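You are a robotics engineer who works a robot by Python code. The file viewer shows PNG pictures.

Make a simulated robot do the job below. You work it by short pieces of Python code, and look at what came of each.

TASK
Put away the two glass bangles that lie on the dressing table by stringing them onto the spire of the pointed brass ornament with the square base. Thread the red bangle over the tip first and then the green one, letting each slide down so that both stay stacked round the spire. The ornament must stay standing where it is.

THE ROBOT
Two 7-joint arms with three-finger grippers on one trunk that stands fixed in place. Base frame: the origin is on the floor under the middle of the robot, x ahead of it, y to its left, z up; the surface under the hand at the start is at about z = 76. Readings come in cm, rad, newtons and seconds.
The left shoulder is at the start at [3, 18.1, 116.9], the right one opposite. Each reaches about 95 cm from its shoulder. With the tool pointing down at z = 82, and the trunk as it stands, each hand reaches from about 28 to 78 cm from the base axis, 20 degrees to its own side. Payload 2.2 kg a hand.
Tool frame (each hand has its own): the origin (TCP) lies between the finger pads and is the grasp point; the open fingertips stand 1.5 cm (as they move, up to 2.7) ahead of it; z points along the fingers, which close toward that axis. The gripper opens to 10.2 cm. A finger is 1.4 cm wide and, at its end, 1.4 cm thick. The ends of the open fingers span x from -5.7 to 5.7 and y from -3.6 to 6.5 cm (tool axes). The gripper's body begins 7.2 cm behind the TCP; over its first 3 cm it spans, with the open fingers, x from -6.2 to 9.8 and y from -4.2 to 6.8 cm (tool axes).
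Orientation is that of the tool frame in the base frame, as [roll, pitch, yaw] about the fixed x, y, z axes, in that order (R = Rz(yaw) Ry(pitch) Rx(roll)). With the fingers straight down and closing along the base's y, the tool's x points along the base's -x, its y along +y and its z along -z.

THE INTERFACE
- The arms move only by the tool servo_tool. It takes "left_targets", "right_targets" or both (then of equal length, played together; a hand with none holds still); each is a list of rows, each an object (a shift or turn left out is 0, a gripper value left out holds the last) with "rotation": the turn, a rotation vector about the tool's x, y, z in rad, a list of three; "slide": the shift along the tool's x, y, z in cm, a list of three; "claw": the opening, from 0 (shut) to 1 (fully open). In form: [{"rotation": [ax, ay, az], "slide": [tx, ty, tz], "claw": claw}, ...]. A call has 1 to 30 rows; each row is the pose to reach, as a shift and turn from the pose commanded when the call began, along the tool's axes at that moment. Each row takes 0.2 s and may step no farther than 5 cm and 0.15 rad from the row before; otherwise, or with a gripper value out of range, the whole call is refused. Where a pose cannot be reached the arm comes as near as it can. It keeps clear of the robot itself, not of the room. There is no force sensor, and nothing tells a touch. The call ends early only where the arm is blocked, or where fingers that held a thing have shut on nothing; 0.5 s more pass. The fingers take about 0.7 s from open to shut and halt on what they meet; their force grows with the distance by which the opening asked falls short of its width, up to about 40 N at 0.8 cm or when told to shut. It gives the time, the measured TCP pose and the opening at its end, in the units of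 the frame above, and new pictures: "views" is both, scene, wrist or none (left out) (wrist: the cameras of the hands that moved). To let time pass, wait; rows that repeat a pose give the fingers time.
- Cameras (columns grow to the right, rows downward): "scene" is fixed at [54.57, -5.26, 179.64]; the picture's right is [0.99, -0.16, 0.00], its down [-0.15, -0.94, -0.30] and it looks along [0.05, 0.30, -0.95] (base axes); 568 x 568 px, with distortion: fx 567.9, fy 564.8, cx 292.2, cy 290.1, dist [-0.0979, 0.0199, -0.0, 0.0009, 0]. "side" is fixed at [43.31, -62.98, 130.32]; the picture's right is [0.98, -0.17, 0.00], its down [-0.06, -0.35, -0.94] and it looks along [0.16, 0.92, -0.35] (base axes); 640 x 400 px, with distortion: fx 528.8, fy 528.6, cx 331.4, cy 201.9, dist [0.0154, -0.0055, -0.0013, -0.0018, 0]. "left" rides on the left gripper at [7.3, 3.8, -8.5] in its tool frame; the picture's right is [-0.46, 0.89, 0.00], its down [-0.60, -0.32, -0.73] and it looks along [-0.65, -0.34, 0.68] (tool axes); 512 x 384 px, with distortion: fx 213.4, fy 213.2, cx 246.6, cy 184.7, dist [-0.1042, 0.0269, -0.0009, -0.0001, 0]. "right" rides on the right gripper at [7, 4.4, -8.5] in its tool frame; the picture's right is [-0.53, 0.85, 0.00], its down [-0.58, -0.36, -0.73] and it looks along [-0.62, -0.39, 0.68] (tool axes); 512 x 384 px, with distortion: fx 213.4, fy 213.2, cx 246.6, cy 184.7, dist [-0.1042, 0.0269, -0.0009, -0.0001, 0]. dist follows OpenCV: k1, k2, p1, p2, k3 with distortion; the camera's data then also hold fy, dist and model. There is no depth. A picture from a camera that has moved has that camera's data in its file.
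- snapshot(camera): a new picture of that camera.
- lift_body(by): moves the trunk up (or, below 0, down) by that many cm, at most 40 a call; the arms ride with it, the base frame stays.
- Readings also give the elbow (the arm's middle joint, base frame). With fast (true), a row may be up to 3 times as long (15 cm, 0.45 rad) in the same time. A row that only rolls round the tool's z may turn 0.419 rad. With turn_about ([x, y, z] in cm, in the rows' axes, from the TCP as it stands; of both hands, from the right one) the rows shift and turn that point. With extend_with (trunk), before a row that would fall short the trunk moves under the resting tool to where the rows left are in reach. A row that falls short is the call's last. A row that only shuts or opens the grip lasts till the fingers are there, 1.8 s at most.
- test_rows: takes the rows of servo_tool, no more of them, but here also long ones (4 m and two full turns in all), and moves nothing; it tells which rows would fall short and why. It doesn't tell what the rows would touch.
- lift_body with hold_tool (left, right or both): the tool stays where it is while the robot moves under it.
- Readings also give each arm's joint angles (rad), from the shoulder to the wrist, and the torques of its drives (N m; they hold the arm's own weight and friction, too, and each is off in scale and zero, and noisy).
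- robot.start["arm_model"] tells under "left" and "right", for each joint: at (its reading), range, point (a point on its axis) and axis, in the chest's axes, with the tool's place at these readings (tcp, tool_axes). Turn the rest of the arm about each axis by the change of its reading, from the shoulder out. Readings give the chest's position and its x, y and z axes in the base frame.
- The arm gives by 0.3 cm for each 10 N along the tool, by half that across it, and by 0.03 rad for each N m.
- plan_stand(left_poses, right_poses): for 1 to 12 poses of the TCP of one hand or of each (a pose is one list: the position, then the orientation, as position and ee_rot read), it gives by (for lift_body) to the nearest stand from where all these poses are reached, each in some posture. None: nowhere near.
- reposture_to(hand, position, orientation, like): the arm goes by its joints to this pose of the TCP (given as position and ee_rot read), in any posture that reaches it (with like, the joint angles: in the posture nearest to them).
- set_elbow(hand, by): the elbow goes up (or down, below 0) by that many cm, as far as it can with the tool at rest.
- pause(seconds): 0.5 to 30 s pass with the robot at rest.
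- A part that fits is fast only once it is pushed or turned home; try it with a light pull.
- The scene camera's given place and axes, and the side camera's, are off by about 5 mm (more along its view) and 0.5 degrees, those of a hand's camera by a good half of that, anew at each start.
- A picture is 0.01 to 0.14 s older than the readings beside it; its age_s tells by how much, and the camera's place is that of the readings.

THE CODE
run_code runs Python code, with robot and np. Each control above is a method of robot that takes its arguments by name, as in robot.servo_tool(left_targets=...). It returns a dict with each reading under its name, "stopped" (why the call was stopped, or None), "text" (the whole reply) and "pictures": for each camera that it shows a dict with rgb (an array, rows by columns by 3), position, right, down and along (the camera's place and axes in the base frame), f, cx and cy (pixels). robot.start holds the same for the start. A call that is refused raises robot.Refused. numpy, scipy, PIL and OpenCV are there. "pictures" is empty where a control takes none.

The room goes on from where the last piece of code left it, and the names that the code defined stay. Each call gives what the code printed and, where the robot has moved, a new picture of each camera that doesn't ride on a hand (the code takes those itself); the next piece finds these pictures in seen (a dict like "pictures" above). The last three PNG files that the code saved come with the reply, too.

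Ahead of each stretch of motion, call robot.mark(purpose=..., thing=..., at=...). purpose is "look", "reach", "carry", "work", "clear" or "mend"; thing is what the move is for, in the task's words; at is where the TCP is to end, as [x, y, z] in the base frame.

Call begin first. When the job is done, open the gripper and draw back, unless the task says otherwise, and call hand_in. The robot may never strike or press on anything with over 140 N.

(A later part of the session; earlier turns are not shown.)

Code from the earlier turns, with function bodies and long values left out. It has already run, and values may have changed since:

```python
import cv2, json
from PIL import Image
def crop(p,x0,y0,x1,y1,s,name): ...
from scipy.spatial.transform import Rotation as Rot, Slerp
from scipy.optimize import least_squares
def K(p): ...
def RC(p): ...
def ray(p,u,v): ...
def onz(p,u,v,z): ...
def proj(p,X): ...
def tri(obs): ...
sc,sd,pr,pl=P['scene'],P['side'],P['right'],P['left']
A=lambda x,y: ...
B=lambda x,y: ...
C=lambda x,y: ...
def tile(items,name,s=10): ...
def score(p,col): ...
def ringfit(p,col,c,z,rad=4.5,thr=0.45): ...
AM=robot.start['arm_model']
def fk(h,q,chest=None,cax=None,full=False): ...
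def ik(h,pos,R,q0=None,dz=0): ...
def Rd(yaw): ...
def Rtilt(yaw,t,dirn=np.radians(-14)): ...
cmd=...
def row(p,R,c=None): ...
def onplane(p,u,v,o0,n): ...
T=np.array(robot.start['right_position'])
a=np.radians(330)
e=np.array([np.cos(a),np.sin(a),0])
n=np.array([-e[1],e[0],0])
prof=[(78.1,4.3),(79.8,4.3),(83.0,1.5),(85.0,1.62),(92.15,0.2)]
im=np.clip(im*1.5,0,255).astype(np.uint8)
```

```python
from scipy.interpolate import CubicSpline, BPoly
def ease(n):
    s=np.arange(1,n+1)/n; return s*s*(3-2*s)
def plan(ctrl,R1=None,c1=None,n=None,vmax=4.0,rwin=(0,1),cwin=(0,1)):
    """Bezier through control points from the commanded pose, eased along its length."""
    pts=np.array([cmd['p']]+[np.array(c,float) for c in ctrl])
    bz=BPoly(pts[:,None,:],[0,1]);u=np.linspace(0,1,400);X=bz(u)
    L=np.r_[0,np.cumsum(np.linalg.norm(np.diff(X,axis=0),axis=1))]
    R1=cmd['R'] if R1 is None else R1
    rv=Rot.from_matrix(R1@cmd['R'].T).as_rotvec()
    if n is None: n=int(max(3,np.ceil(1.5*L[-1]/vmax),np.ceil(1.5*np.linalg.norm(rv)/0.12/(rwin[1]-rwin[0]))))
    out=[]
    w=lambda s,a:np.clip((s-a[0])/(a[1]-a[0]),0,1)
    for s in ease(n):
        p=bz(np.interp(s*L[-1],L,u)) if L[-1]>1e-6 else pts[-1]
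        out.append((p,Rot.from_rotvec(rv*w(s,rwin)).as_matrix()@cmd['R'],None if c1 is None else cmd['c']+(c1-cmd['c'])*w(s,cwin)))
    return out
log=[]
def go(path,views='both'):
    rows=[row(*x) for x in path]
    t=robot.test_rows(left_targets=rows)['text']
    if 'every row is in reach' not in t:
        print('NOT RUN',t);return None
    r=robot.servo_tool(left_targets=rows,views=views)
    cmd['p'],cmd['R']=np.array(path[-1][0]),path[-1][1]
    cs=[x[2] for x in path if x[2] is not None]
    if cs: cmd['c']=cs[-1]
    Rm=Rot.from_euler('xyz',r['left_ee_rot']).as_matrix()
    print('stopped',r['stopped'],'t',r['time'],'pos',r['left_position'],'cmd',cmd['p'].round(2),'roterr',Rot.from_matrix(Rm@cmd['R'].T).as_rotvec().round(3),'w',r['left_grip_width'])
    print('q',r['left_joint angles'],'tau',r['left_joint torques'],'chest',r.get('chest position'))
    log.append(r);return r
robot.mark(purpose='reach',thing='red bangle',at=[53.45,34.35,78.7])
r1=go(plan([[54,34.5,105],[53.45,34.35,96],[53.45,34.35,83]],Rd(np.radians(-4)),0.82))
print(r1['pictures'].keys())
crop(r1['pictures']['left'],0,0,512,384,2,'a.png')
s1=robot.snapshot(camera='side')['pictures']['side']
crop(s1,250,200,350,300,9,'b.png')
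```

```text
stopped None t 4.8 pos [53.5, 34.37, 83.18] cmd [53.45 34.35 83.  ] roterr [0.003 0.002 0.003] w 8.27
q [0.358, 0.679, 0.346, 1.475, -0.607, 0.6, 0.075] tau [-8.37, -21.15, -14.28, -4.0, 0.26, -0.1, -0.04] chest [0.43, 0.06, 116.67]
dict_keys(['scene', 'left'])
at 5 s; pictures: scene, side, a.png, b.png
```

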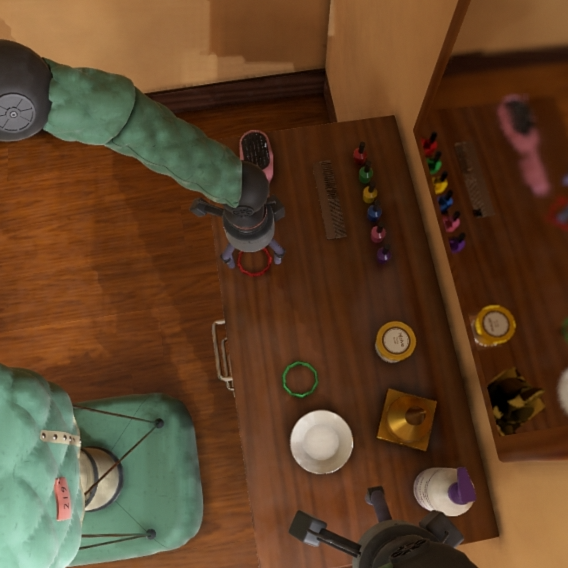

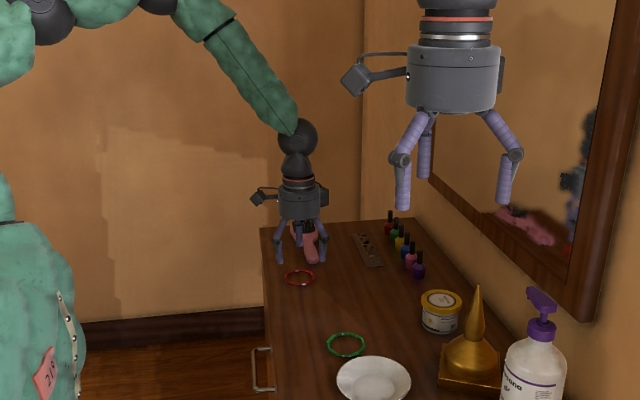

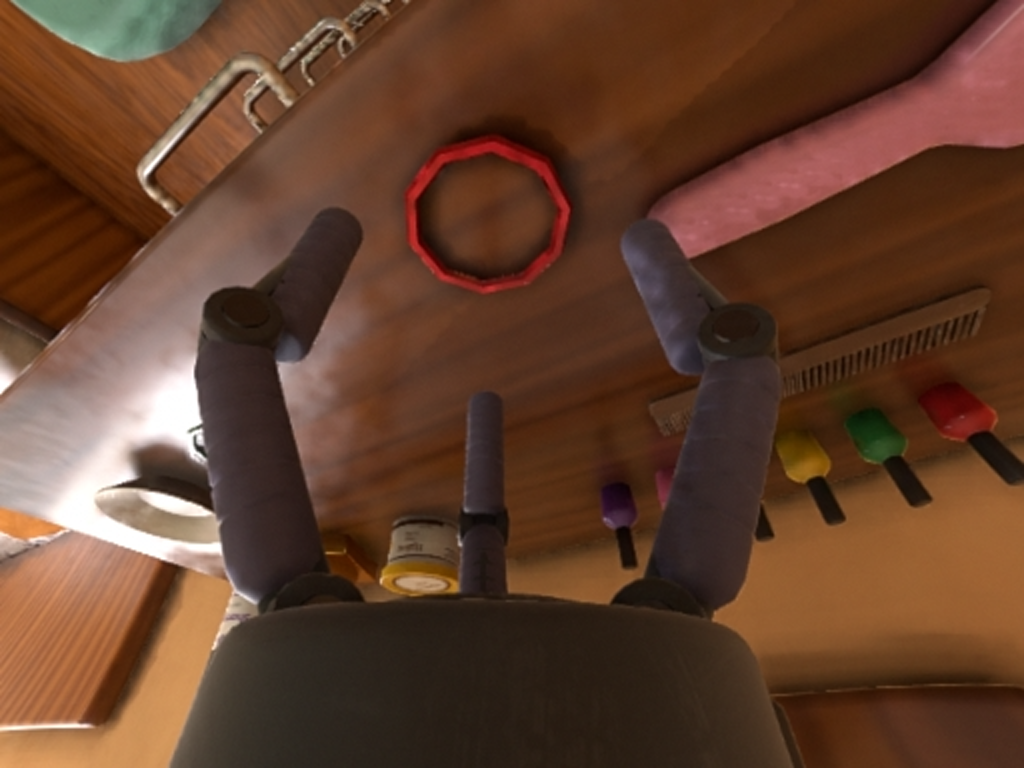

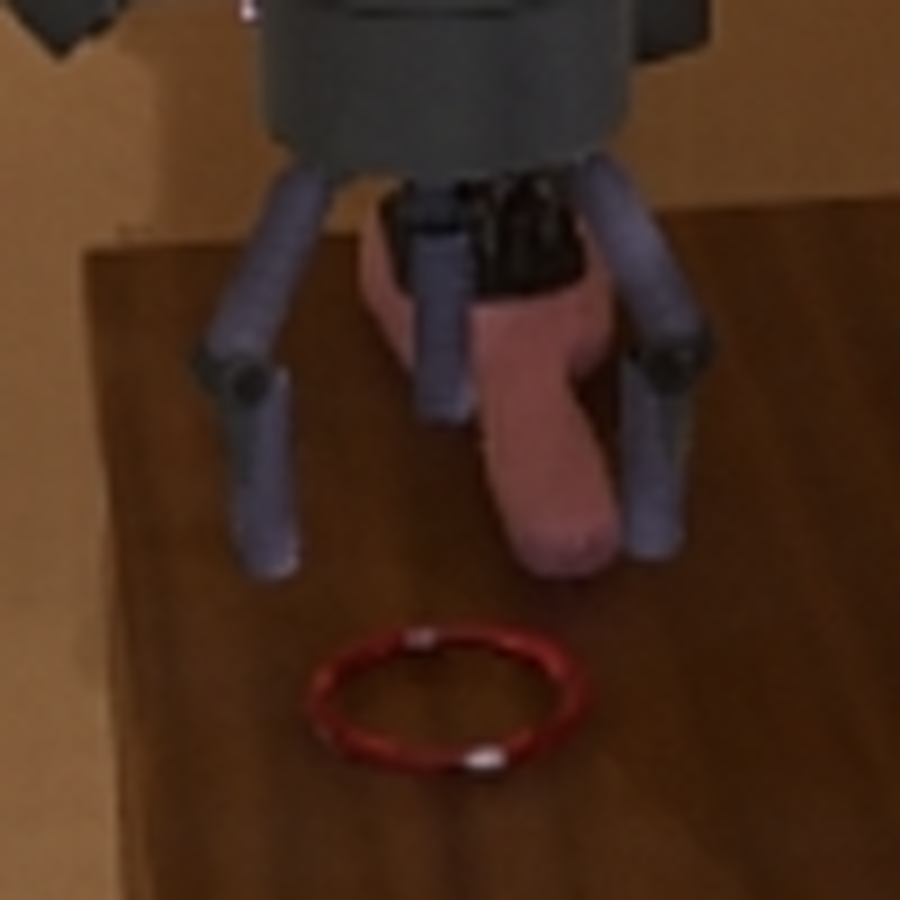

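```python
h1=r1['pictures']['left']
for z in (76.0,76.3,76.6): print(z,ringfit(h1,'red',(53.45,34.35),z,thr=0.35))
def tips(r,ext,extra=0.7):
    Rm=Rot.from_euler('xyz',r['left_ee_rot']).as_matrix();rr=r['left_grip_width']/2+extra
    return np.array([np.array(r['left_position'])+Rm@[rr*np.cos(a),rr*np.sin(a),ext] for a in np.radians([90,210,330])]),Rm
def overlay(p,box,s,sets,name,gain=1.3):
    x0,y0,x1,y1=box
    im=cv2.resize(p['rgb'][y0:y1,x0:x1],None,fx=s,fy=s,interpolation=cv2.INTER_CUBIC)
    im=np.clip(im*gain,0,255).astype(np.uint8)
    for X in sets:
        for u,v in proj(p,X): cv2.circle(im,(int((u-x0+.5)*s),int((v-y0+.5)*s)),1,(0,255,255),-1)
    Image.fromarray(im).save(name)
def circ(c,r,R=np.eye(3),n=30): return np.array([np.array(c)+R@[r*np.cos(a),r*np.sin(a),0] for a in np.linspace(0,2*np.pi,n,endpoint=False)])
tp,Rm=tips(r1,2.1)
sets=[circ(t,0.7,Rm,16) for t in tp]+[circ([53.45,34.35,76.5],3.0)]
overlay(h1,(130,50,360,230),5,sets,'a.png')
overlay(s1,(265,225,335,295),14,sets,'b.png')
overlay(r1['pictures']['scene'],(215,215,295,295),12,sets,'c.png')
H=lambda x,y:(h1,(x+.5)/2-.5,(y+.5)/2-.5)
L0=lambda x,y:(pl,(x+.5)/2-.5,(y+.5)/2-.5)
print('comb',tri([H(650,404),L0(526,116)]),tri([A(429,78),B(431,111)]))
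print('comb',tri([H(664,436),L0(539,148)]),tri([A(508,68),B(496,103)]))
```

```text
76.0 (array([53.42, 34.02,  3.02]), 1896, np.float64(0.7))
76.3 (array([53.29, 34.11,  2.96]), 1915, np.float64(0.7))
76.6 (array([53.16, 34.19,  2.91]), 1915, np.float64(0.68))
comb (array([68.2 , 36.29, 76.12]), [array([ 0.4, -0.1]), array([-0.2,  0.1])]) (array([68.36, 36.46, 76.45]), [array([1.4, 0.1]), array([-1.3,  0. ])])
comb (array([72.41, 36.12, 75.92]), [array([ 0.5, -0.1]), array([-0.3,  0.1])]) (array([72.11, 36.33, 76.66]), [array([0.6, 0. ]), array([-0.6,  0. ])])
at 5 s; pictures: a.png, b.png, c.png
```

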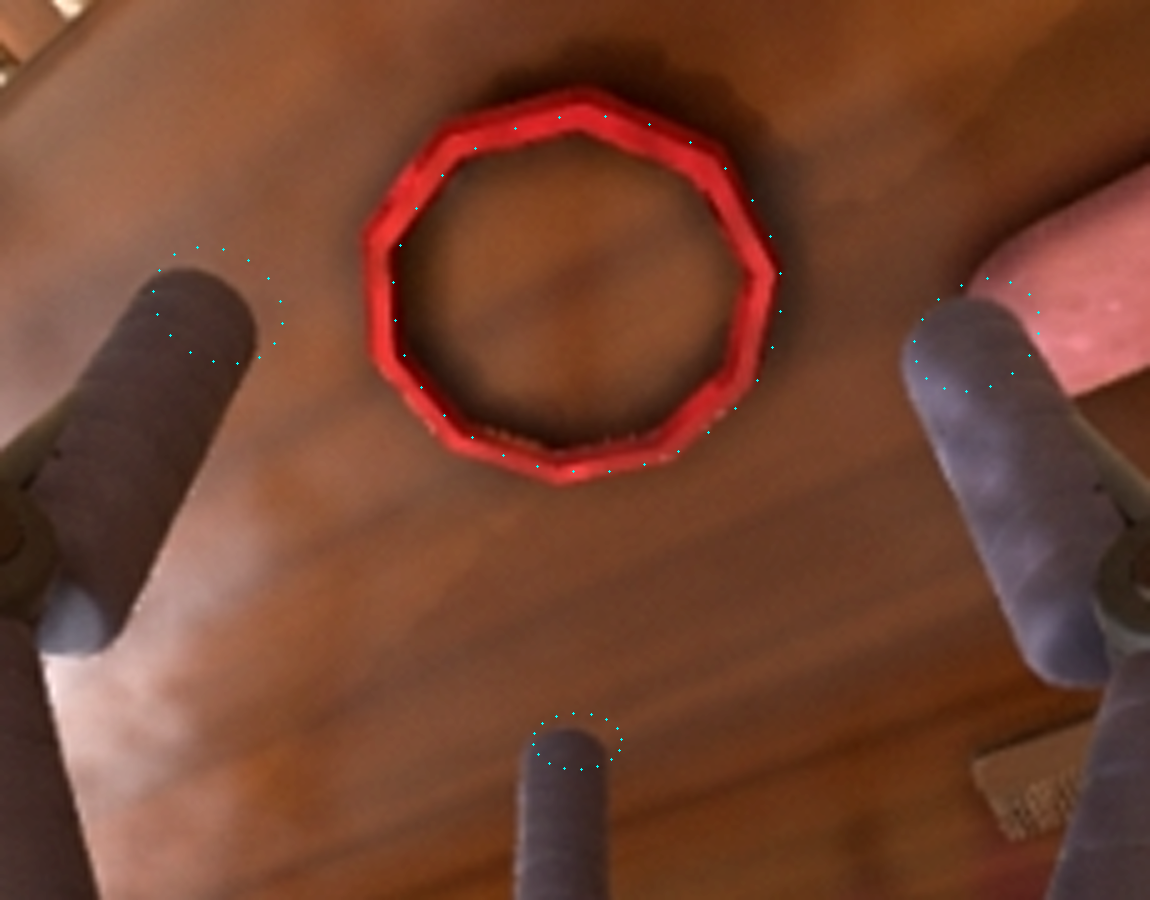

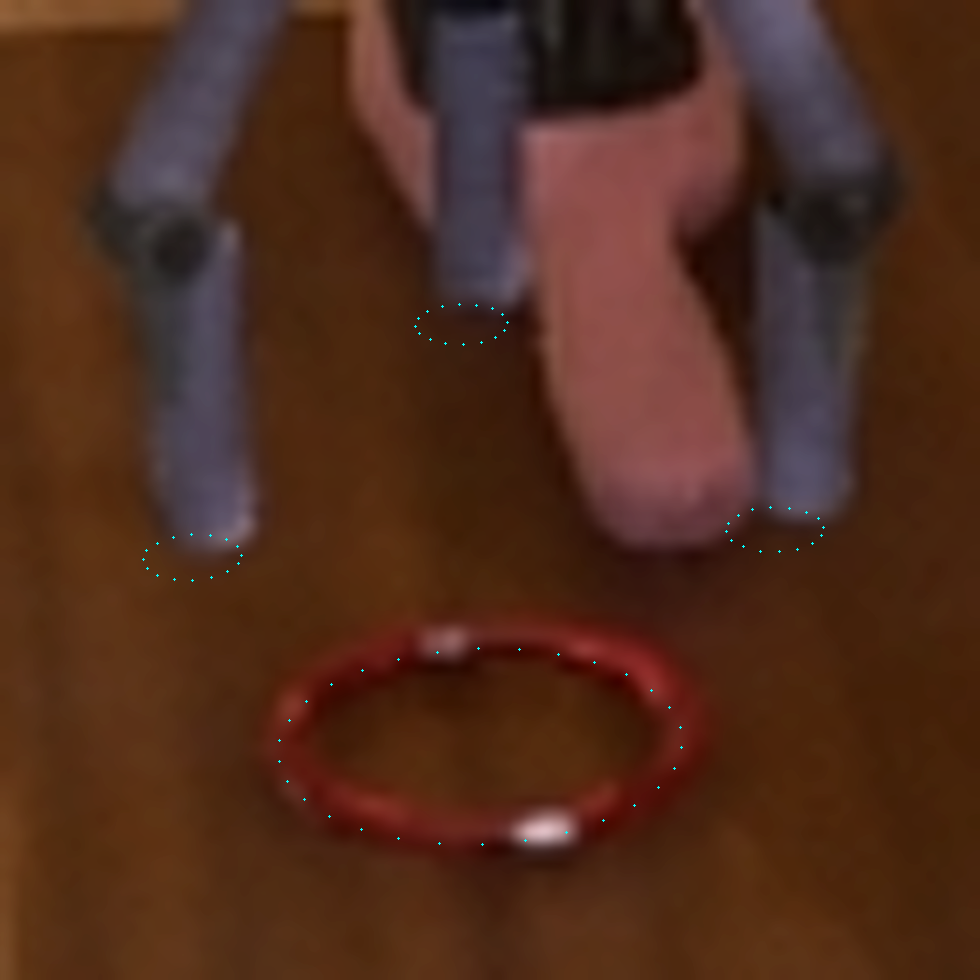

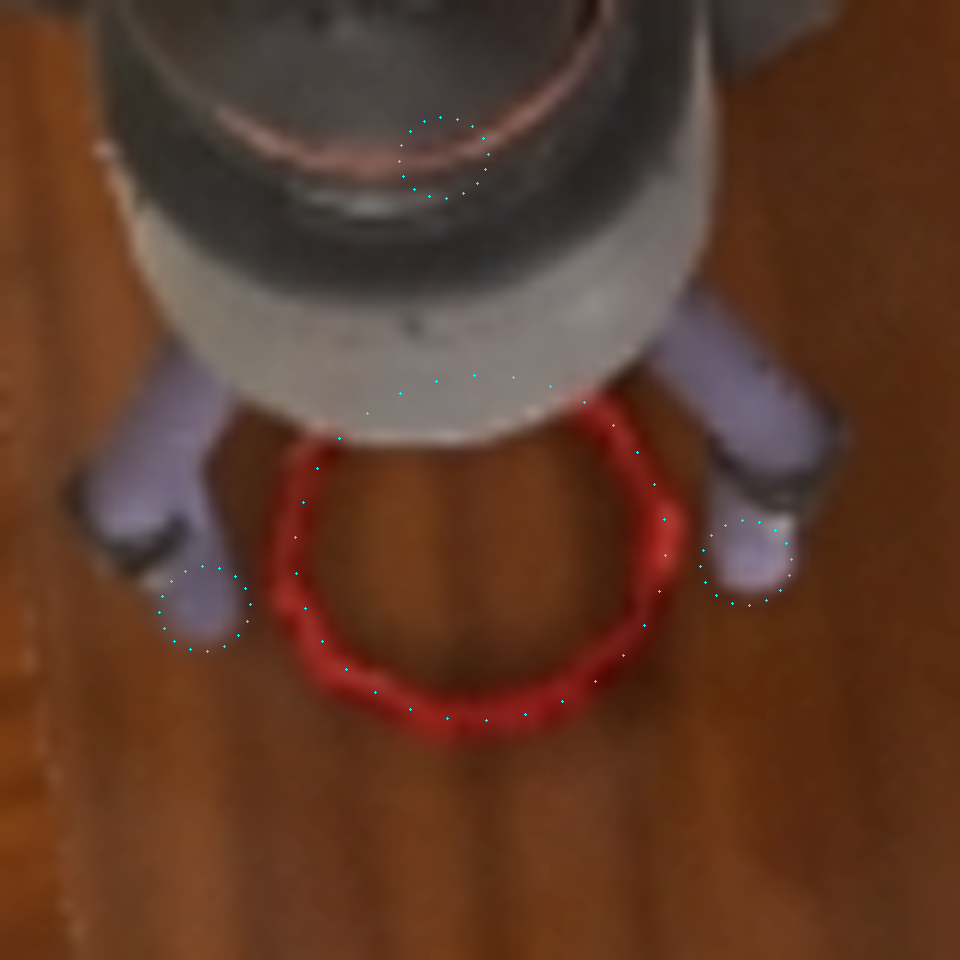

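```python
def adj(p,d):
    q=dict(p);M=RC(p)
    q['position']=np.array(p['position'])+M.T@d[:3]
    M2=Rot.from_rotvec(d[3:]).as_matrix()@M
    q['right'],q['down'],q['along']=M2;return q
def ringobs(p,col,c,z=76.3,thr=0.4):
    f=ringfit(p,col,c,z,thr=thr);x,y,r_=f[0];r_-=f[2]**2/36
    return proj(p,circ([x,y,z],r_,n=8))
sc1=r1['pictures']['scene']
RO=[('red','sc',sc),('red','sd',sd),('red','l',h1),('green','sc',sc),('green','l',pl)]
RO=[(c,k,p,ringobs(p,c,(53.45,34.3) if c=='red' else (58.45,10.05))) for c,k,p in RO]
key=lambda p:'sc' if p['f']>560 else 'sd' if p['f']>500 else 'r' if p is pr else 'l'
PT={'tip':[A(822,768),B(874,176),C(774,172)],
 'jar':[A(705,482),B(727,239),C(890,35),L0(402,265),H(421,583)],
 'c1':[A(629,871),B(714,550),C(662,65)],'c2':[A(676,675),B(732,414),C(762,56)],
 'comb1':[H(650,404),L0(526,116),A(429,78),B(431,111)],'comb2':[H(664,436),L0(539,148),A(508,68),B(496,103)],
 'tc':[(sc,394,116),(sd,415,218),L0(769,164)],'g':[A(321,638),B(344,419),L0(304.5,151)]}
names=list(PT)
# fingertip offsets read off the overlays (pixels)
FO=[(h1,0,(-14/5,13/5)),(h1,1,(-14/5,12/5)),(h1,2,(-21/5,14/5)),(s1,0,(17/14,-28/14)),(s1,1,(26/14,-25/14)),(s1,2,(15/14,-22/14)),(sc1,1,(6/12,-6/12)),(sc1,2,(-5/12,-3/12))]
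print([ (i,proj(h1,tp[i]).round()) for i in range(3)])
FO=[(p,i,proj(p,tp[i])[0]+o) for p,i,o in FO]
def res(x):
    D={k:x[6*i:6*i+6] for i,k in enumerate(('sc','sd','l','r'))};o=[]
    for k in D:
        s=1 if k in('sc','sd') else .55
        o+=list(D[k]/(s*np.array([.3,.3,.5,.005,.005,.005])))
    rc={'red':x[24:26],'green':x[26:28]};z=x[28];R_=x[29];de=x[30];o.append(de/0.12)
    for c,k,p,uv in RO:
        q=adj(p,D[k]);dist=np.linalg.norm(p['position']-np.r_[rc[c],z])
        o+=[(np.linalg.norm(onz(q,u,v,z)[:2]-rc[c])-R_)/(dist/p['f']*(1.5 if k=='sd' else 0.8)) for u,v in uv]
    for i,nm in enumerate(names):
        X=x[31+3*i:34+3*i]
        for p,u,v in PT[nm]: o+=list((proj(adj(p,D[key(p)]),X)[0]-[u,v])/0.6)
        if nm=='g': o+=list((X-np.r_[rc['green'],z])/0.1)
    for p,i,uv in FO: o+=list((proj(adj(p,D[key(p)]),tp[i]+Rm[:,2]*de)[0]-uv)/0.7)
    return np.array(o)
x0=np.r_[np.zeros(24),53.4,34.3,58.45,10.05,76.3,2.98,0,np.concatenate([tri(PT[n])[0] for n in names])]
S=least_squares(res,x0,loss='soft_l1');sg=np.sqrt(np.diag(np.linalg.inv(S.jac.T@S.jac)))
print(S.x[:24].reshape(4,6).round(3));print(S.x[24:31].round(2),sg[24:31].round(2));print(dict(zip(names,S.x[31:].reshape(-1,3).round(2))),np.std(S.fun))
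D={k:S.x[6*i:6*i+6] for i,k in enumerate(('sc','sd','l','r'))}
```

```text
[(0, array([[325., 117.]])), (1, array([[245., 198.]])), (2, array([[173., 111.]]))]
[[-0.081 -0.007  0.271  0.001 -0.001 -0.003]
 [ 0.186 -0.006 -0.146  0.003  0.004 -0.002]
 [ 0.248 -0.078 -0.049 -0.001  0.002  0.002]
 [-0.008 -0.075  0.125 -0.001  0.     0.   ]]
[53.31 34.33 58.32 10.06 76.26  2.96 -0.09] [0.05 0.05 0.1  0.1  0.15 0.02 0.13]
{'tip': array([75.76, -0.32, 91.92]), 'jar': array([76.13, 13.5 , 80.89]), 'c1': array([69.82, -2.59, 77.94]), 'c2': array([73.66,  5.52, 77.71]), 'comb1': array([68.17, 36.47, 76.06]), 'comb2': array([72.02, 36.34, 76.15]), 'tc': array([87.77, 63.07, 75.25]), 'g': array([58.33, 10.05, 76.21])} 0.43340750618910545
at 5 s; pictures: none, as the robot has not moved
```

```python
r2=go(plan([[53.3,34.31,78.45]],None,0.75,n=5))
h2=r2['pictures']['left'];s2=robot.snapshot(camera='side')['pictures']['side']
def ext(w): return 2.7-(5.2-np.sqrt(5.2**2-(3.33-(10-w)/2)**2))
def show(r,h,s,c,box):
    tp,Rm=tips(r,ext(r['left_grip_width'])-0.09);print('tips',tp.round(2))
    sets=[circ(t,0.7,Rm,16) for t in tp]+[circ(c,2.96)]
    overlay(adj(h,D['l']),(130,50,360,230),5,sets,'a.png')
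    overlay(adj(s,D['sd']),box,14,sets,'b.png')
show(r2,h2,s2,[53.31,34.33,76.26],(265,235,335,305))
for z in (76.0,76.26,76.5): print(z,ringfit(adj(h1,D['l']),'red',(53.3,34.3),z,thr=0.4),ringfit(adj(h2,D['l']),'red',(53.3,34.3),z,thr=0.4))
```

```text
stopped None t 6.2 pos [53.23, 34.19, 78.82] cmd [53.3  34.31 78.45] roterr [-0.002 -0.001  0.002] w 7.39
q [0.386, 0.759, 0.374, 1.421, -0.656, 0.541, 0.106] tau [-8.78, -21.25, -13.43, -3.87, 0.06, -0.22, 0.06] chest [0.43, 0.07, 116.67]
tips [[53.53 38.57 76.61]
 [56.88 31.74 76.63]
 [49.29 32.25 76.62]]
76.0 (array([53.42, 34.25,  3.01]), 1801, np.float64(0.67)) (array([53.33, 34.24,  2.99]), 2417, np.float64(0.68))
76.26 (array([53.31, 34.33,  2.96]), 1822, np.float64(0.67)) (array([53.16, 34.35,  2.92]), 2452, np.float64(0.67))
76.5 (array([53.21, 34.39,  2.92]), 1822, np.float64(0.66)) (array([53.  , 34.44,  2.86]), 2452, np.float64(0.66))
at 6 s; pictures: scene, side, a.png, b.png
```

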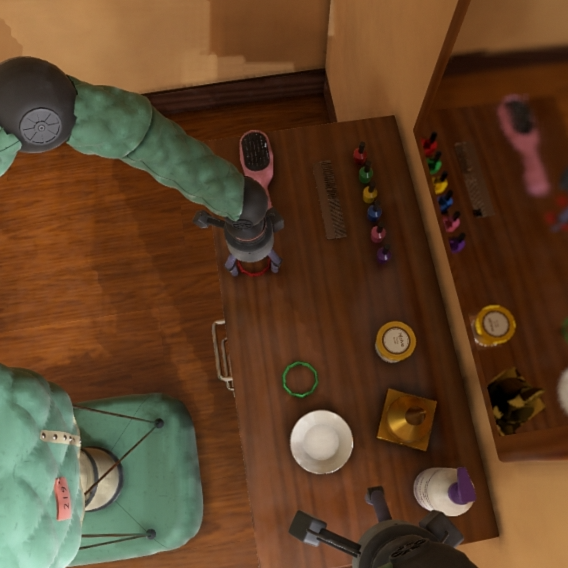

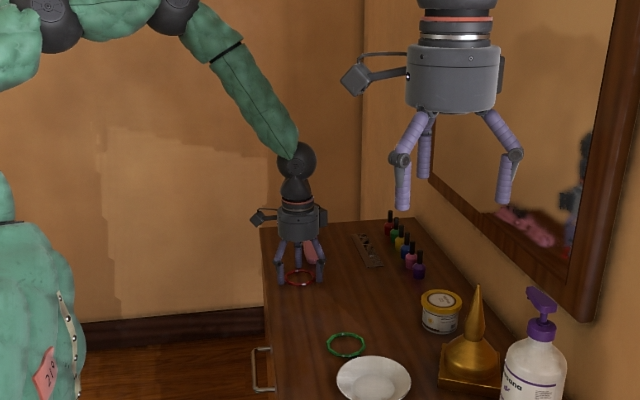

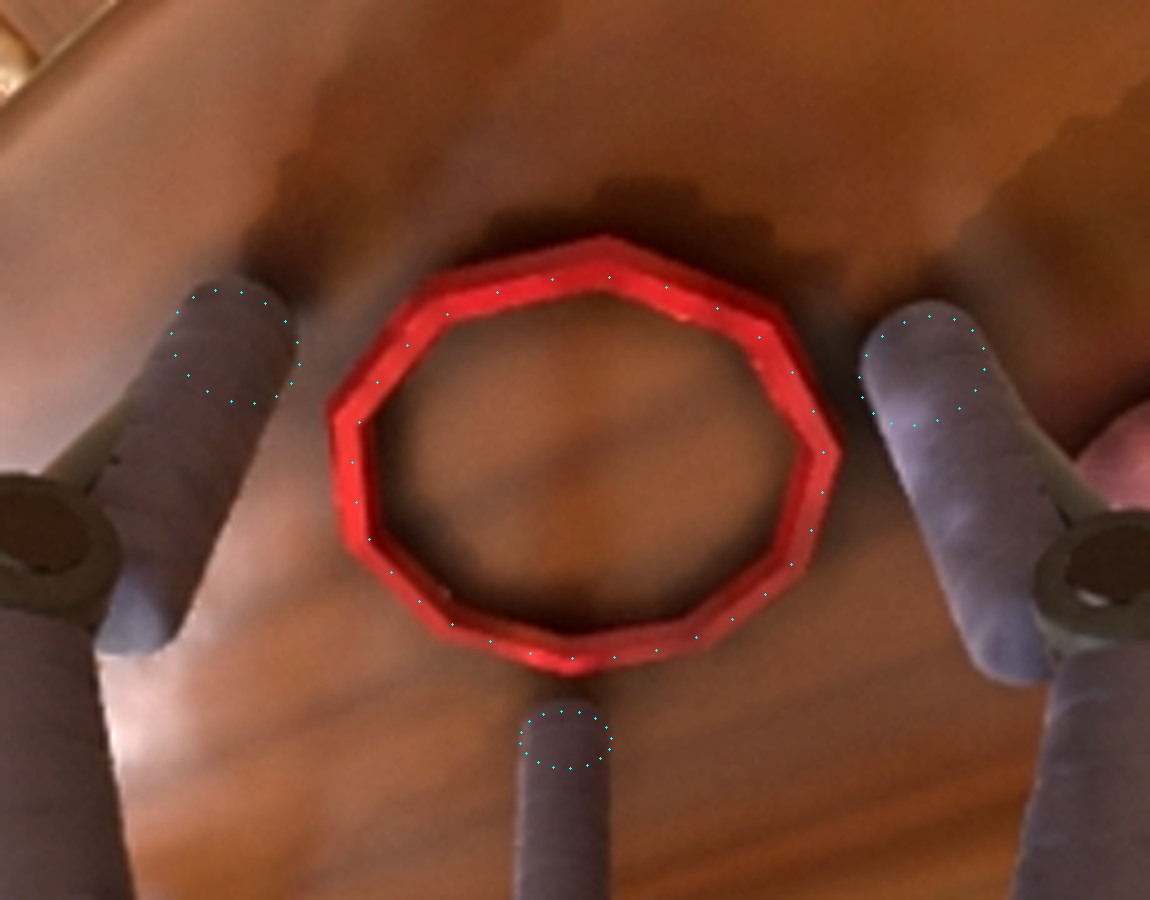

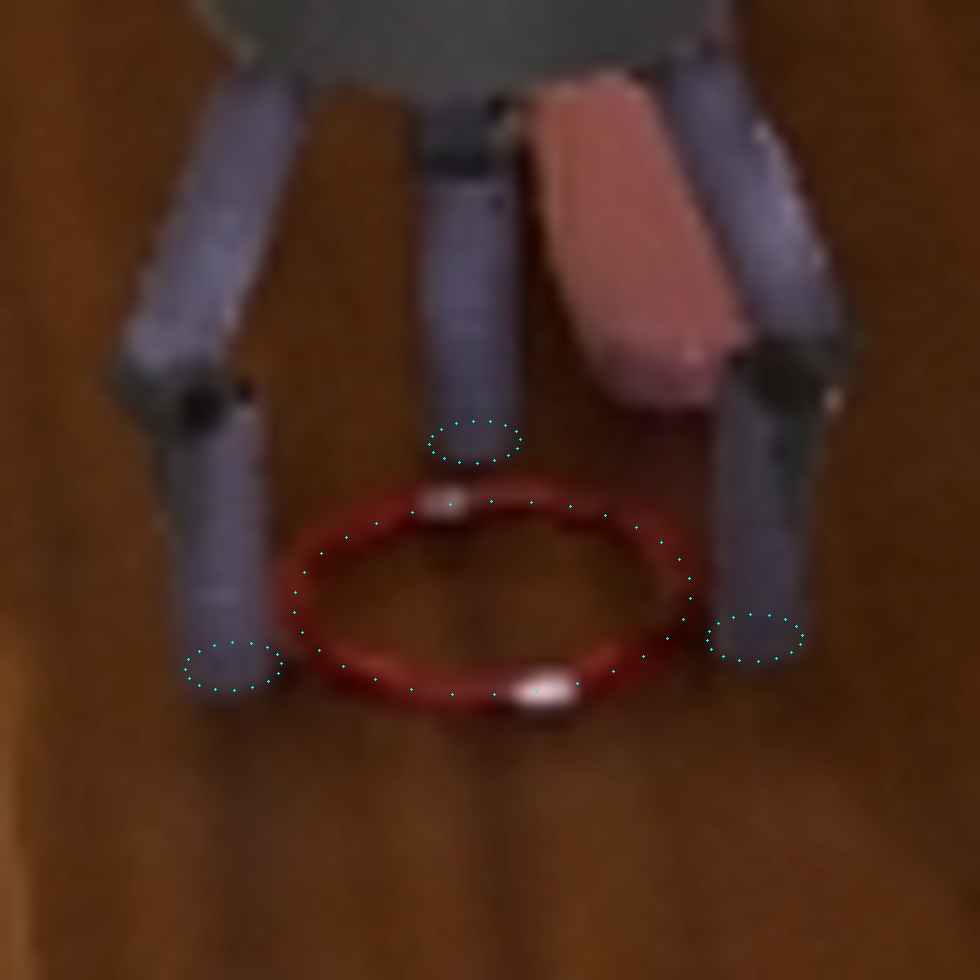

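```python
q=robot.snapshot(camera='left');h2b=q['pictures']['left'];print(q['text'],h2['position'],h2b['position'],h2['age_s'])
for z in (75.8,76.0,76.26): print(z,ringfit(adj(h1,D['l']),'red',(53.3,34.3),z,thr=0.4),ringfit(adj(h2b,D['l']),'red',(53.3,34.3),z,thr=0.4))
for r in (robot.start,r1,r2): print(fk('left',r['left_joint angles'],r['chest position'],r['chest axes'])[0].round(2),r['left_position'])
crop(h2b,0,0,512,384,2,'a.png')
overlay(h2b,(130,50,360,230),5,[],'b.png',1.8)
```

```text
taken [46.17 38.42 87.1 ] [46.17 38.42 87.1 ] 0.05
75.8 (array([53.51, 34.19,  3.05]), 1801, np.float64(0.68)) (array([53.46, 34.16,  3.05]), 2384, np.float64(0.69))
76.0 (array([53.42, 34.25,  3.01]), 1801, np.float64(0.67)) (array([53.33, 34.24,  2.99]), 2422, np.float64(0.68))
76.26 (array([53.31, 34.33,  2.96]), 1822, np.float64(0.67)) (array([53.16, 34.34,  2.92]), 2422, np.float64(0.67))
[ 59.81  36.14 123.45] [60.19, 36.24, 123.16]
[53.11 34.24 83.43] [53.5, 34.37, 83.18]
[52.98 34.17 78.95] [53.23, 34.19, 78.82]
at 6 s; pictures: a.png, b.png
```

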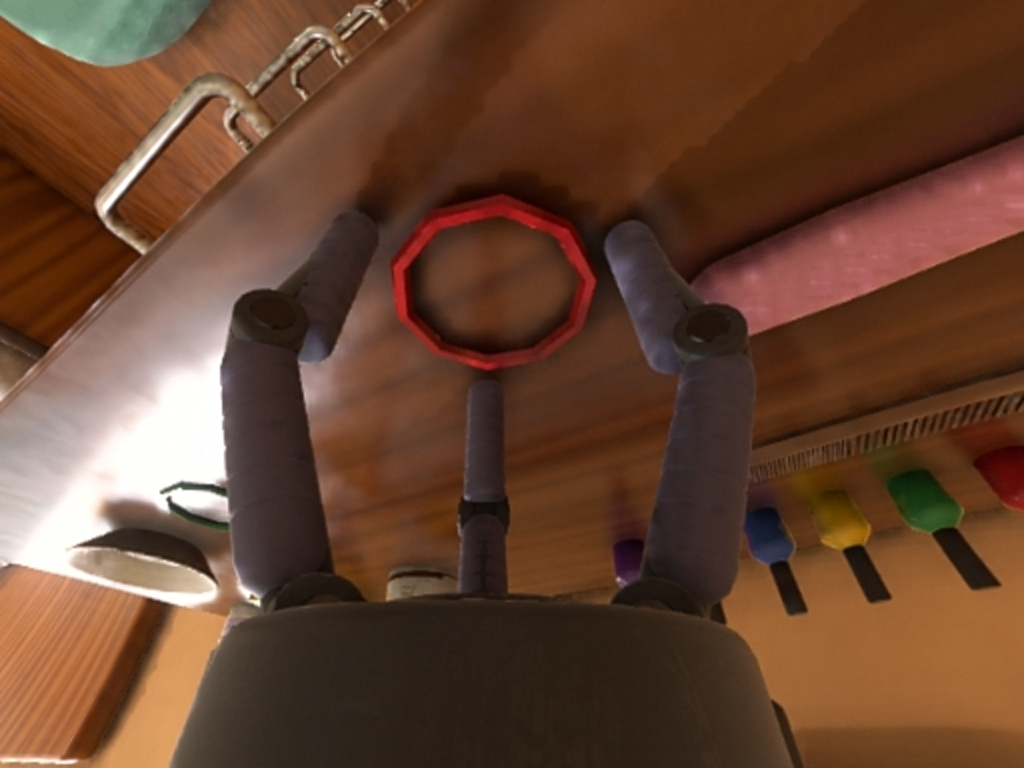

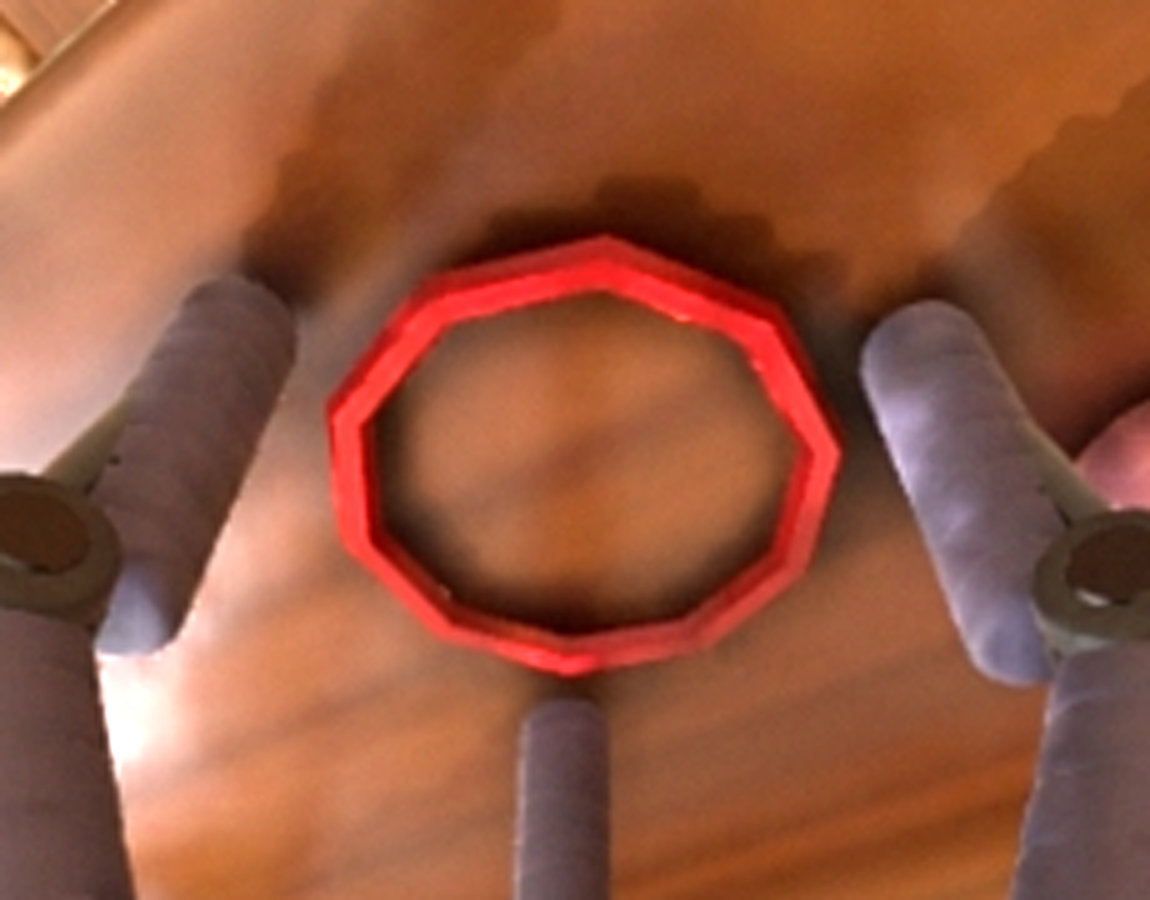

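```python
from scipy.ndimage import map_coordinates, gaussian_filter
def rect(p,c,z,half=8,res=0.02):
    g=np.arange(-half,half,res)+res/2;X,Y=np.meshgrid(c[0]+g,c[1]-g)
    uv=proj(p,np.c_[X.ravel(),Y.ravel(),np.full(X.size,z)]).reshape(len(g),len(g),2).astype(np.float32)
    return cv2.remap(p['rgb'],uv[...,0],uv[...,1],cv2.INTER_CUBIC)
def edges(p,col,c,z,mode='edge'):
    im=p['rgb'].astype(float);rs=np.arange(2.0,4.0,0.01);out=[]
    S_=(im[...,0]-im[...,1])/(im[...,0]+im[...,1]+5) if mode=='edge' else score(p,col)
    if col=='green' and mode=='edge': S_=-S_
    for a in np.radians(np.arange(0,360,3)):
        uv=proj(p,np.c_[c[0]+rs*np.cos(a),c[1]+rs*np.sin(a),np.full(len(rs),z)])
        s=map_coordinates(S_,[uv[:,1],uv[:,0]],order=1)
        bg=(s[:8].mean()+s[-8:].mean())/2;k=np.nonzero(s>bg+0.45*(s.max()-bg))[0]
        out.append((a,rs[k[0]],rs[k[-1]]))
    a,ri,ro=np.array(out).T
    M=np.c_[np.ones_like(a),np.cos(a),np.sin(a),np.cos(10*a),np.sin(10*a),np.cos(2*a),np.sin(2*a)]
    f=least_squares(lambda x:M@x-(ri+ro)/2,np.r_[3,np.zeros(6)],loss='cauchy',f_scale=0.04).x
    return dict(R=f[0].round(3),c=(np.array(c[:2])+f[1:3]).round(2),vertex=np.degrees(np.arctan2(f[4],f[3])/10).round(1),ell=f[5:].round(3),w=np.median(ro-ri).round(2))
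c=(53.33,34.3)
print('sc',edges(adj(sc,D['sc']),'red',c,76.25),edges(adj(sc,D['sc']),'red',c,76.25,'s'))
print('sc g',edges(adj(sc,D['sc']),'green',(58.32,10.06),76.25),edges(adj(sc,D['sc']),'green',(58.32,10.06),76.25,'s'))
for z in (76.0,76.25,76.5):
    print(z,'h1',edges(adj(h1,D['l']),'red',c,z));print(z,'h2',edges(adj(h2b,D['l']),'red',c,z))
ims=[rect(adj(p,D[key(p)]),c,76.25,10,0.04) for p in (sc,h1,h2b,pl)]
Image.fromarray(np.vstack([np.hstack(ims[:2]),np.hstack(ims[2:])])).save('a.png')
```

```text
sc {'R': np.float64(2.963), 'c': array([53.34, 34.37]), 'vertex': np.float64(0.5), 'ell': array([0.008, 0.007]), 'w': np.float64(0.96)} {'R': np.float64(2.974), 'c': array([53.34, 34.37]), 'vertex': np.float64(0.1), 'ell': array([0.006, 0.003]), 'w': np.float64(0.88)}
sc g {'R': np.float64(2.973), 'c': array([58.29, 10.07]), 'vertex': np.float64(15.8), 'ell': array([0.008, 0.001]), 'w': np.float64(0.79)} {'R': np.float64(2.976), 'c': array([58.29, 10.07]), 'vertex': np.float64(15.4), 'ell': array([0.009, 0.003]), 'w': np.float64(0.64)}
76.0 h1 {'R': np.float64(2.972), 'c': array([53.39, 34.31]), 'vertex': np.float64(0.4), 'ell': array([-0.008, -0.018]), 'w': np.float64(0.69)}
76.0 h2 {'R': np.float64(2.946), 'c': array([53.27, 34.31]), 'vertex': np.float64(0.3), 'ell': array([ 0.004, -0.027]), 'w': np.float64(0.71)}
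76.25 h1 {'R': np.float64(2.925), 'c': array([53.28, 34.38]), 'vertex': np.float64(0.2), 'ell': array([-0.006, -0.018]), 'w': np.float64(0.68)}
76.25 h2 {'R': np.float64(2.872), 'c': array([53.1 , 34.41]), 'vertex': np.float64(0.5), 'ell': array([ 0.007, -0.029]), 'w': np.float64(0.7)}
76.5 h1 {'R': np.float64(2.873), 'c': array([53.18, 34.45]), 'vertex': np.float64(0.3), 'ell': array([-0.004, -0.022]), 'w': np.float64(0.67)}
76.5 h2 {'R': np.float64(2.786), 'c': array([52.93, 34.52]), 'vertex': np.float64(0.9), 'ell': array([ 0.01 , -0.035]), 'w': np.float64(0.67)}
at 6 s; pictures: a.png
```

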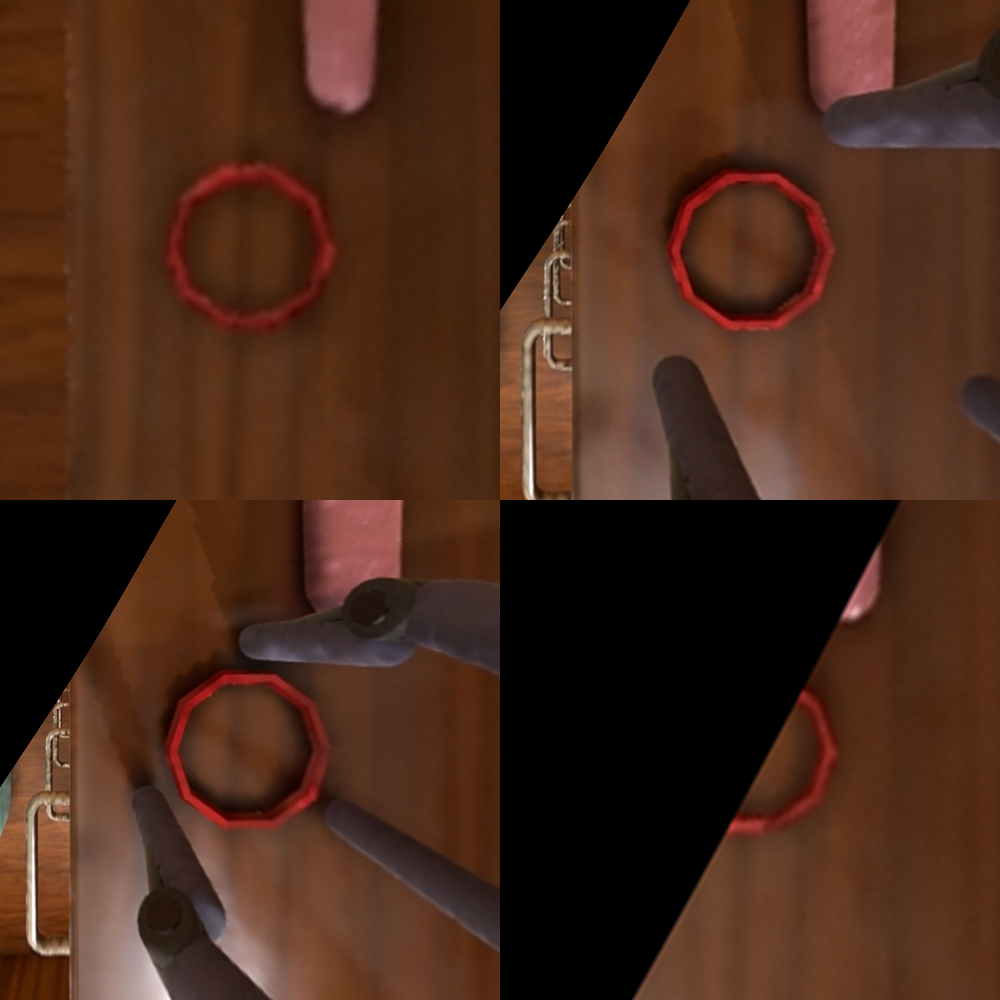

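```python
offs=[]
for r,h in ((robot.start,pl),(r1,h1),(r2,h2)):
    Rm_=Rot.from_euler('xyz',r['left_ee_rot']).as_matrix()
    print((Rm_.T@(h['position']-np.array(r['left_position']))).round(2),(RC(h)@Rm_).round(4).tolist());offs.append(RC(h)@Rm_)
CT=Rot.from_matrix(np.array(offs)).mean().as_matrix();CO=np.array([7.28,3.82,-8.5])
def campose(h):
    Rm_=RC(h).T@CT;return h['position']-Rm_@CO,Rm_
for h in (pl,h1,h2): print(campose(h)[0].round(2))
def tips2(h,w,e):
    p,Rm_=campose(h);rr=w/2+0.7
    return np.array([p+Rm_@[rr*np.cos(a),rr*np.sin(a),e] for a in np.radians([90,210,330])]),Rm_
tp,Rm=tips2(h1,8.3,2.1)
S=least_squares(res,x0,loss='soft_l1');sg=np.sqrt(np.diag(np.linalg.inv(S.jac.T@S.jac)))
print(S.x[:24].reshape(4,6).round(3));print(S.x[24:31].round(2),sg[24:31].round(2));print(dict(zip(names,S.x[31:].reshape(-1,3).round(2))),np.std(S.fun))
D={k:S.x[6*i:6*i+6] for i,k in enumerate(('sc','sd','l','r'))};de=S.x[30]
def show(r,h,s,c,box):
    tp,Rm=tips2(h,r['left_grip_width'],ext(r['left_grip_width'])+de);print('tips',tp.round(2))
    sets=[circ(t,0.7,Rm,16) for t in tp]+[circ(c,2.96,Rm)]
    overlay(adj(h,D['l']),(130,50,360,230),5,sets,'a.png')
    overlay(adj(s,D['sd']),box,14,sets,'b.png')
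show(r2,h2b,s2,np.r_[S.x[24:26],S.x[28]],(265,235,335,305))
for z in (76.0,76.25): print(z,ringfit(adj(h2b,D['l']),'red',(53.3,34.3),z,thr=0.4),edges(adj(h2b,D['l']),'red',c,z))
```

```text
[ 7.23  3.81 -8.48] [[-0.4642, 0.8857, 0.0003], [-0.6039, -0.3163, -0.7316], [-0.648, -0.3399, 0.6817]]
[ 7.27  3.72 -8.59] [[-0.4633, 0.8862, 0.0005], [-0.6044, -0.3155, -0.7316], [-0.6482, -0.3392, 0.6817]]
[ 7.32  3.73 -8.29] [[-0.465, 0.8853, -0.0015], [-0.6024, -0.3177, -0.7322], [-0.6487, -0.3395, 0.681]]
[ 60.24  36.23 123.13]
[53.5  34.27 83.26]
[53.19 34.1  78.62]
[[-0.087  0.022  0.239  0.002 -0.001 -0.003]
 [ 0.202 -0.008 -0.178  0.003  0.004 -0.001]
 [ 0.16  -0.01  -0.064 -0.001  0.002  0.002]
 [-0.024 -0.06   0.161 -0.     0.     0.   ]]
[ 5.330e+01  3.423e+01  5.832e+01  9.970e+00  7.631e+01  2.960e+00
 -5.000e-02] [0.05 0.05 0.1  0.1  0.14 0.02 0.11]
{'tip': array([75.75, -0.38, 91.96]), 'jar': array([76.12, 13.41, 80.95]), 'c1': array([69.81, -2.66, 78.  ]), 'c2': array([73.65,  5.44, 77.76]), 'comb1': array([68.16, 36.38, 76.12]), 'comb2': array([72.  , 36.25, 76.2 ]), 'tc': array([87.75, 62.98, 75.3 ]), 'g': array([58.33,  9.96, 76.27])} 0.40298111651849
tips [[53.49 38.49 76.37]
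 [56.84 31.65 76.39]
 [49.25 32.17 76.37]]
76.0 (array([53.35, 34.12,  3.01]), 2422, np.float64(0.69)) {'R': np.float64(2.962), 'c': array([53.29, 34.2 ]), 'vertex': np.float64(0.5), 'ell': array([ 0.003, -0.028]), 'w': np.float64(0.72)}
76.25 (array([53.19, 34.22,  2.94]), 2422, np.float64(0.67)) {'R': np.float64(2.891), 'c': array([53.13, 34.29]), 'vertex': np.float64(0.1), 'ell': array([ 0.005, -0.027]), 'w': np.float64(0.7)}
at 6 s; pictures: a.png, b.png
```

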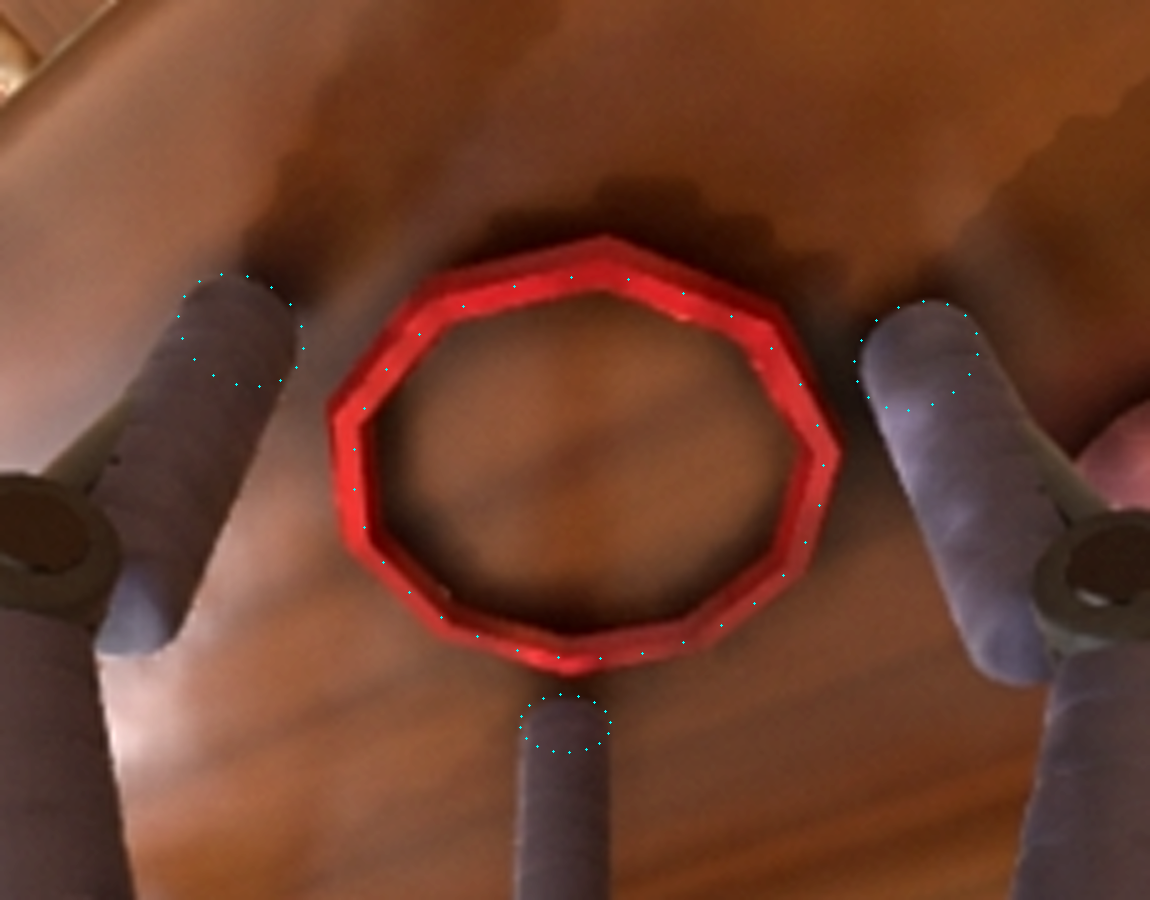

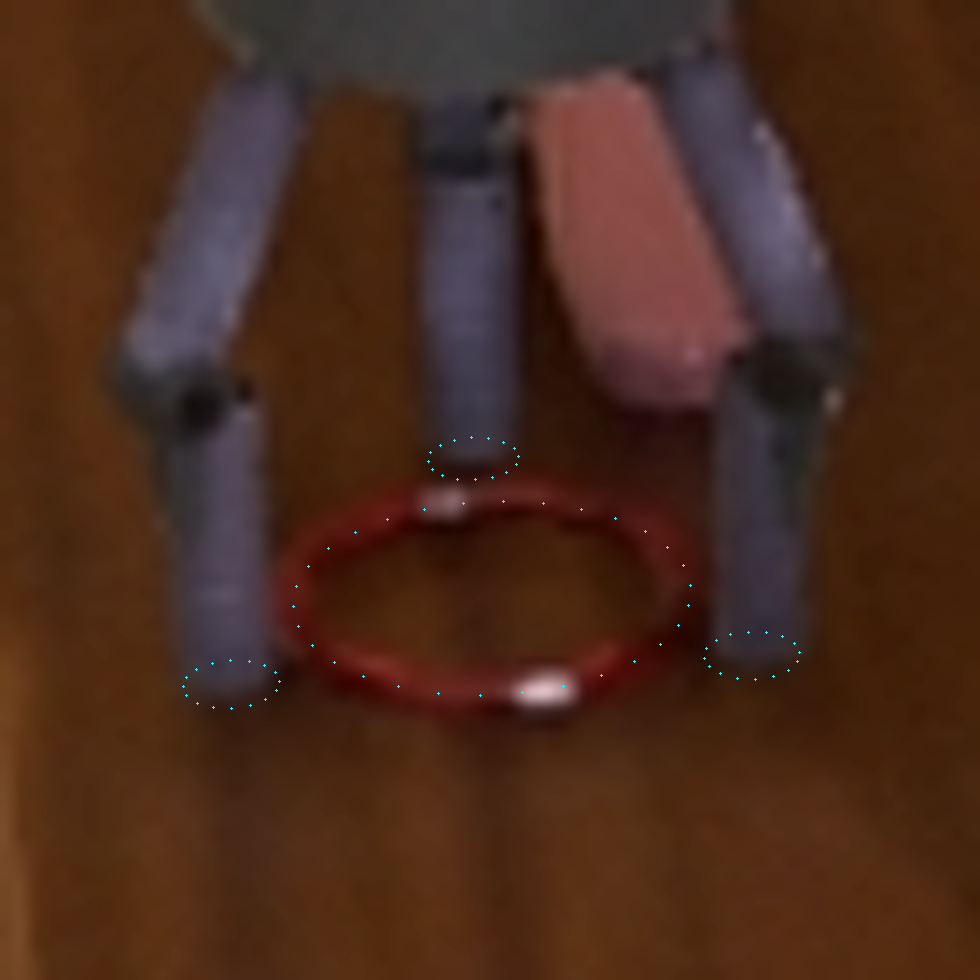

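```python
pg=np.array([53.36,34.39,78.1])
r3=go([(pg,cmd['R'],0.72),(pg,cmd['R'],0.66),(pg,cmd['R'],0.60)])
h3=robot.snapshot(camera='left')['pictures']['left'];s3=robot.snapshot(camera='side')['pictures']['side']
show(r3,h3,s3,[53.3,34.23,76.2],(265,235,335,305))
print(campose(h3)[0])
```

```text
stopped None t 7.9 pos [53.33, 34.36, 78.56] cmd [53.36 34.39 78.1 ] roterr [ 0.001 -0.     0.002] w 6.32
q [0.387, 0.768, 0.372, 1.412, -0.654, 0.546, 0.103] tau [-7.85, -18.41, -12.06, -3.41, 0.11, -0.43, -0.02] chest [0.37, 0.03, 116.68]
tips [[53.57 38.13 76.06]
 [56.51 32.13 76.05]
 [49.84 32.58 76.07]]
[53.31572823 34.28167601 78.49642271]
at 8 s; pictures: scene, side, a.png, b.png
```

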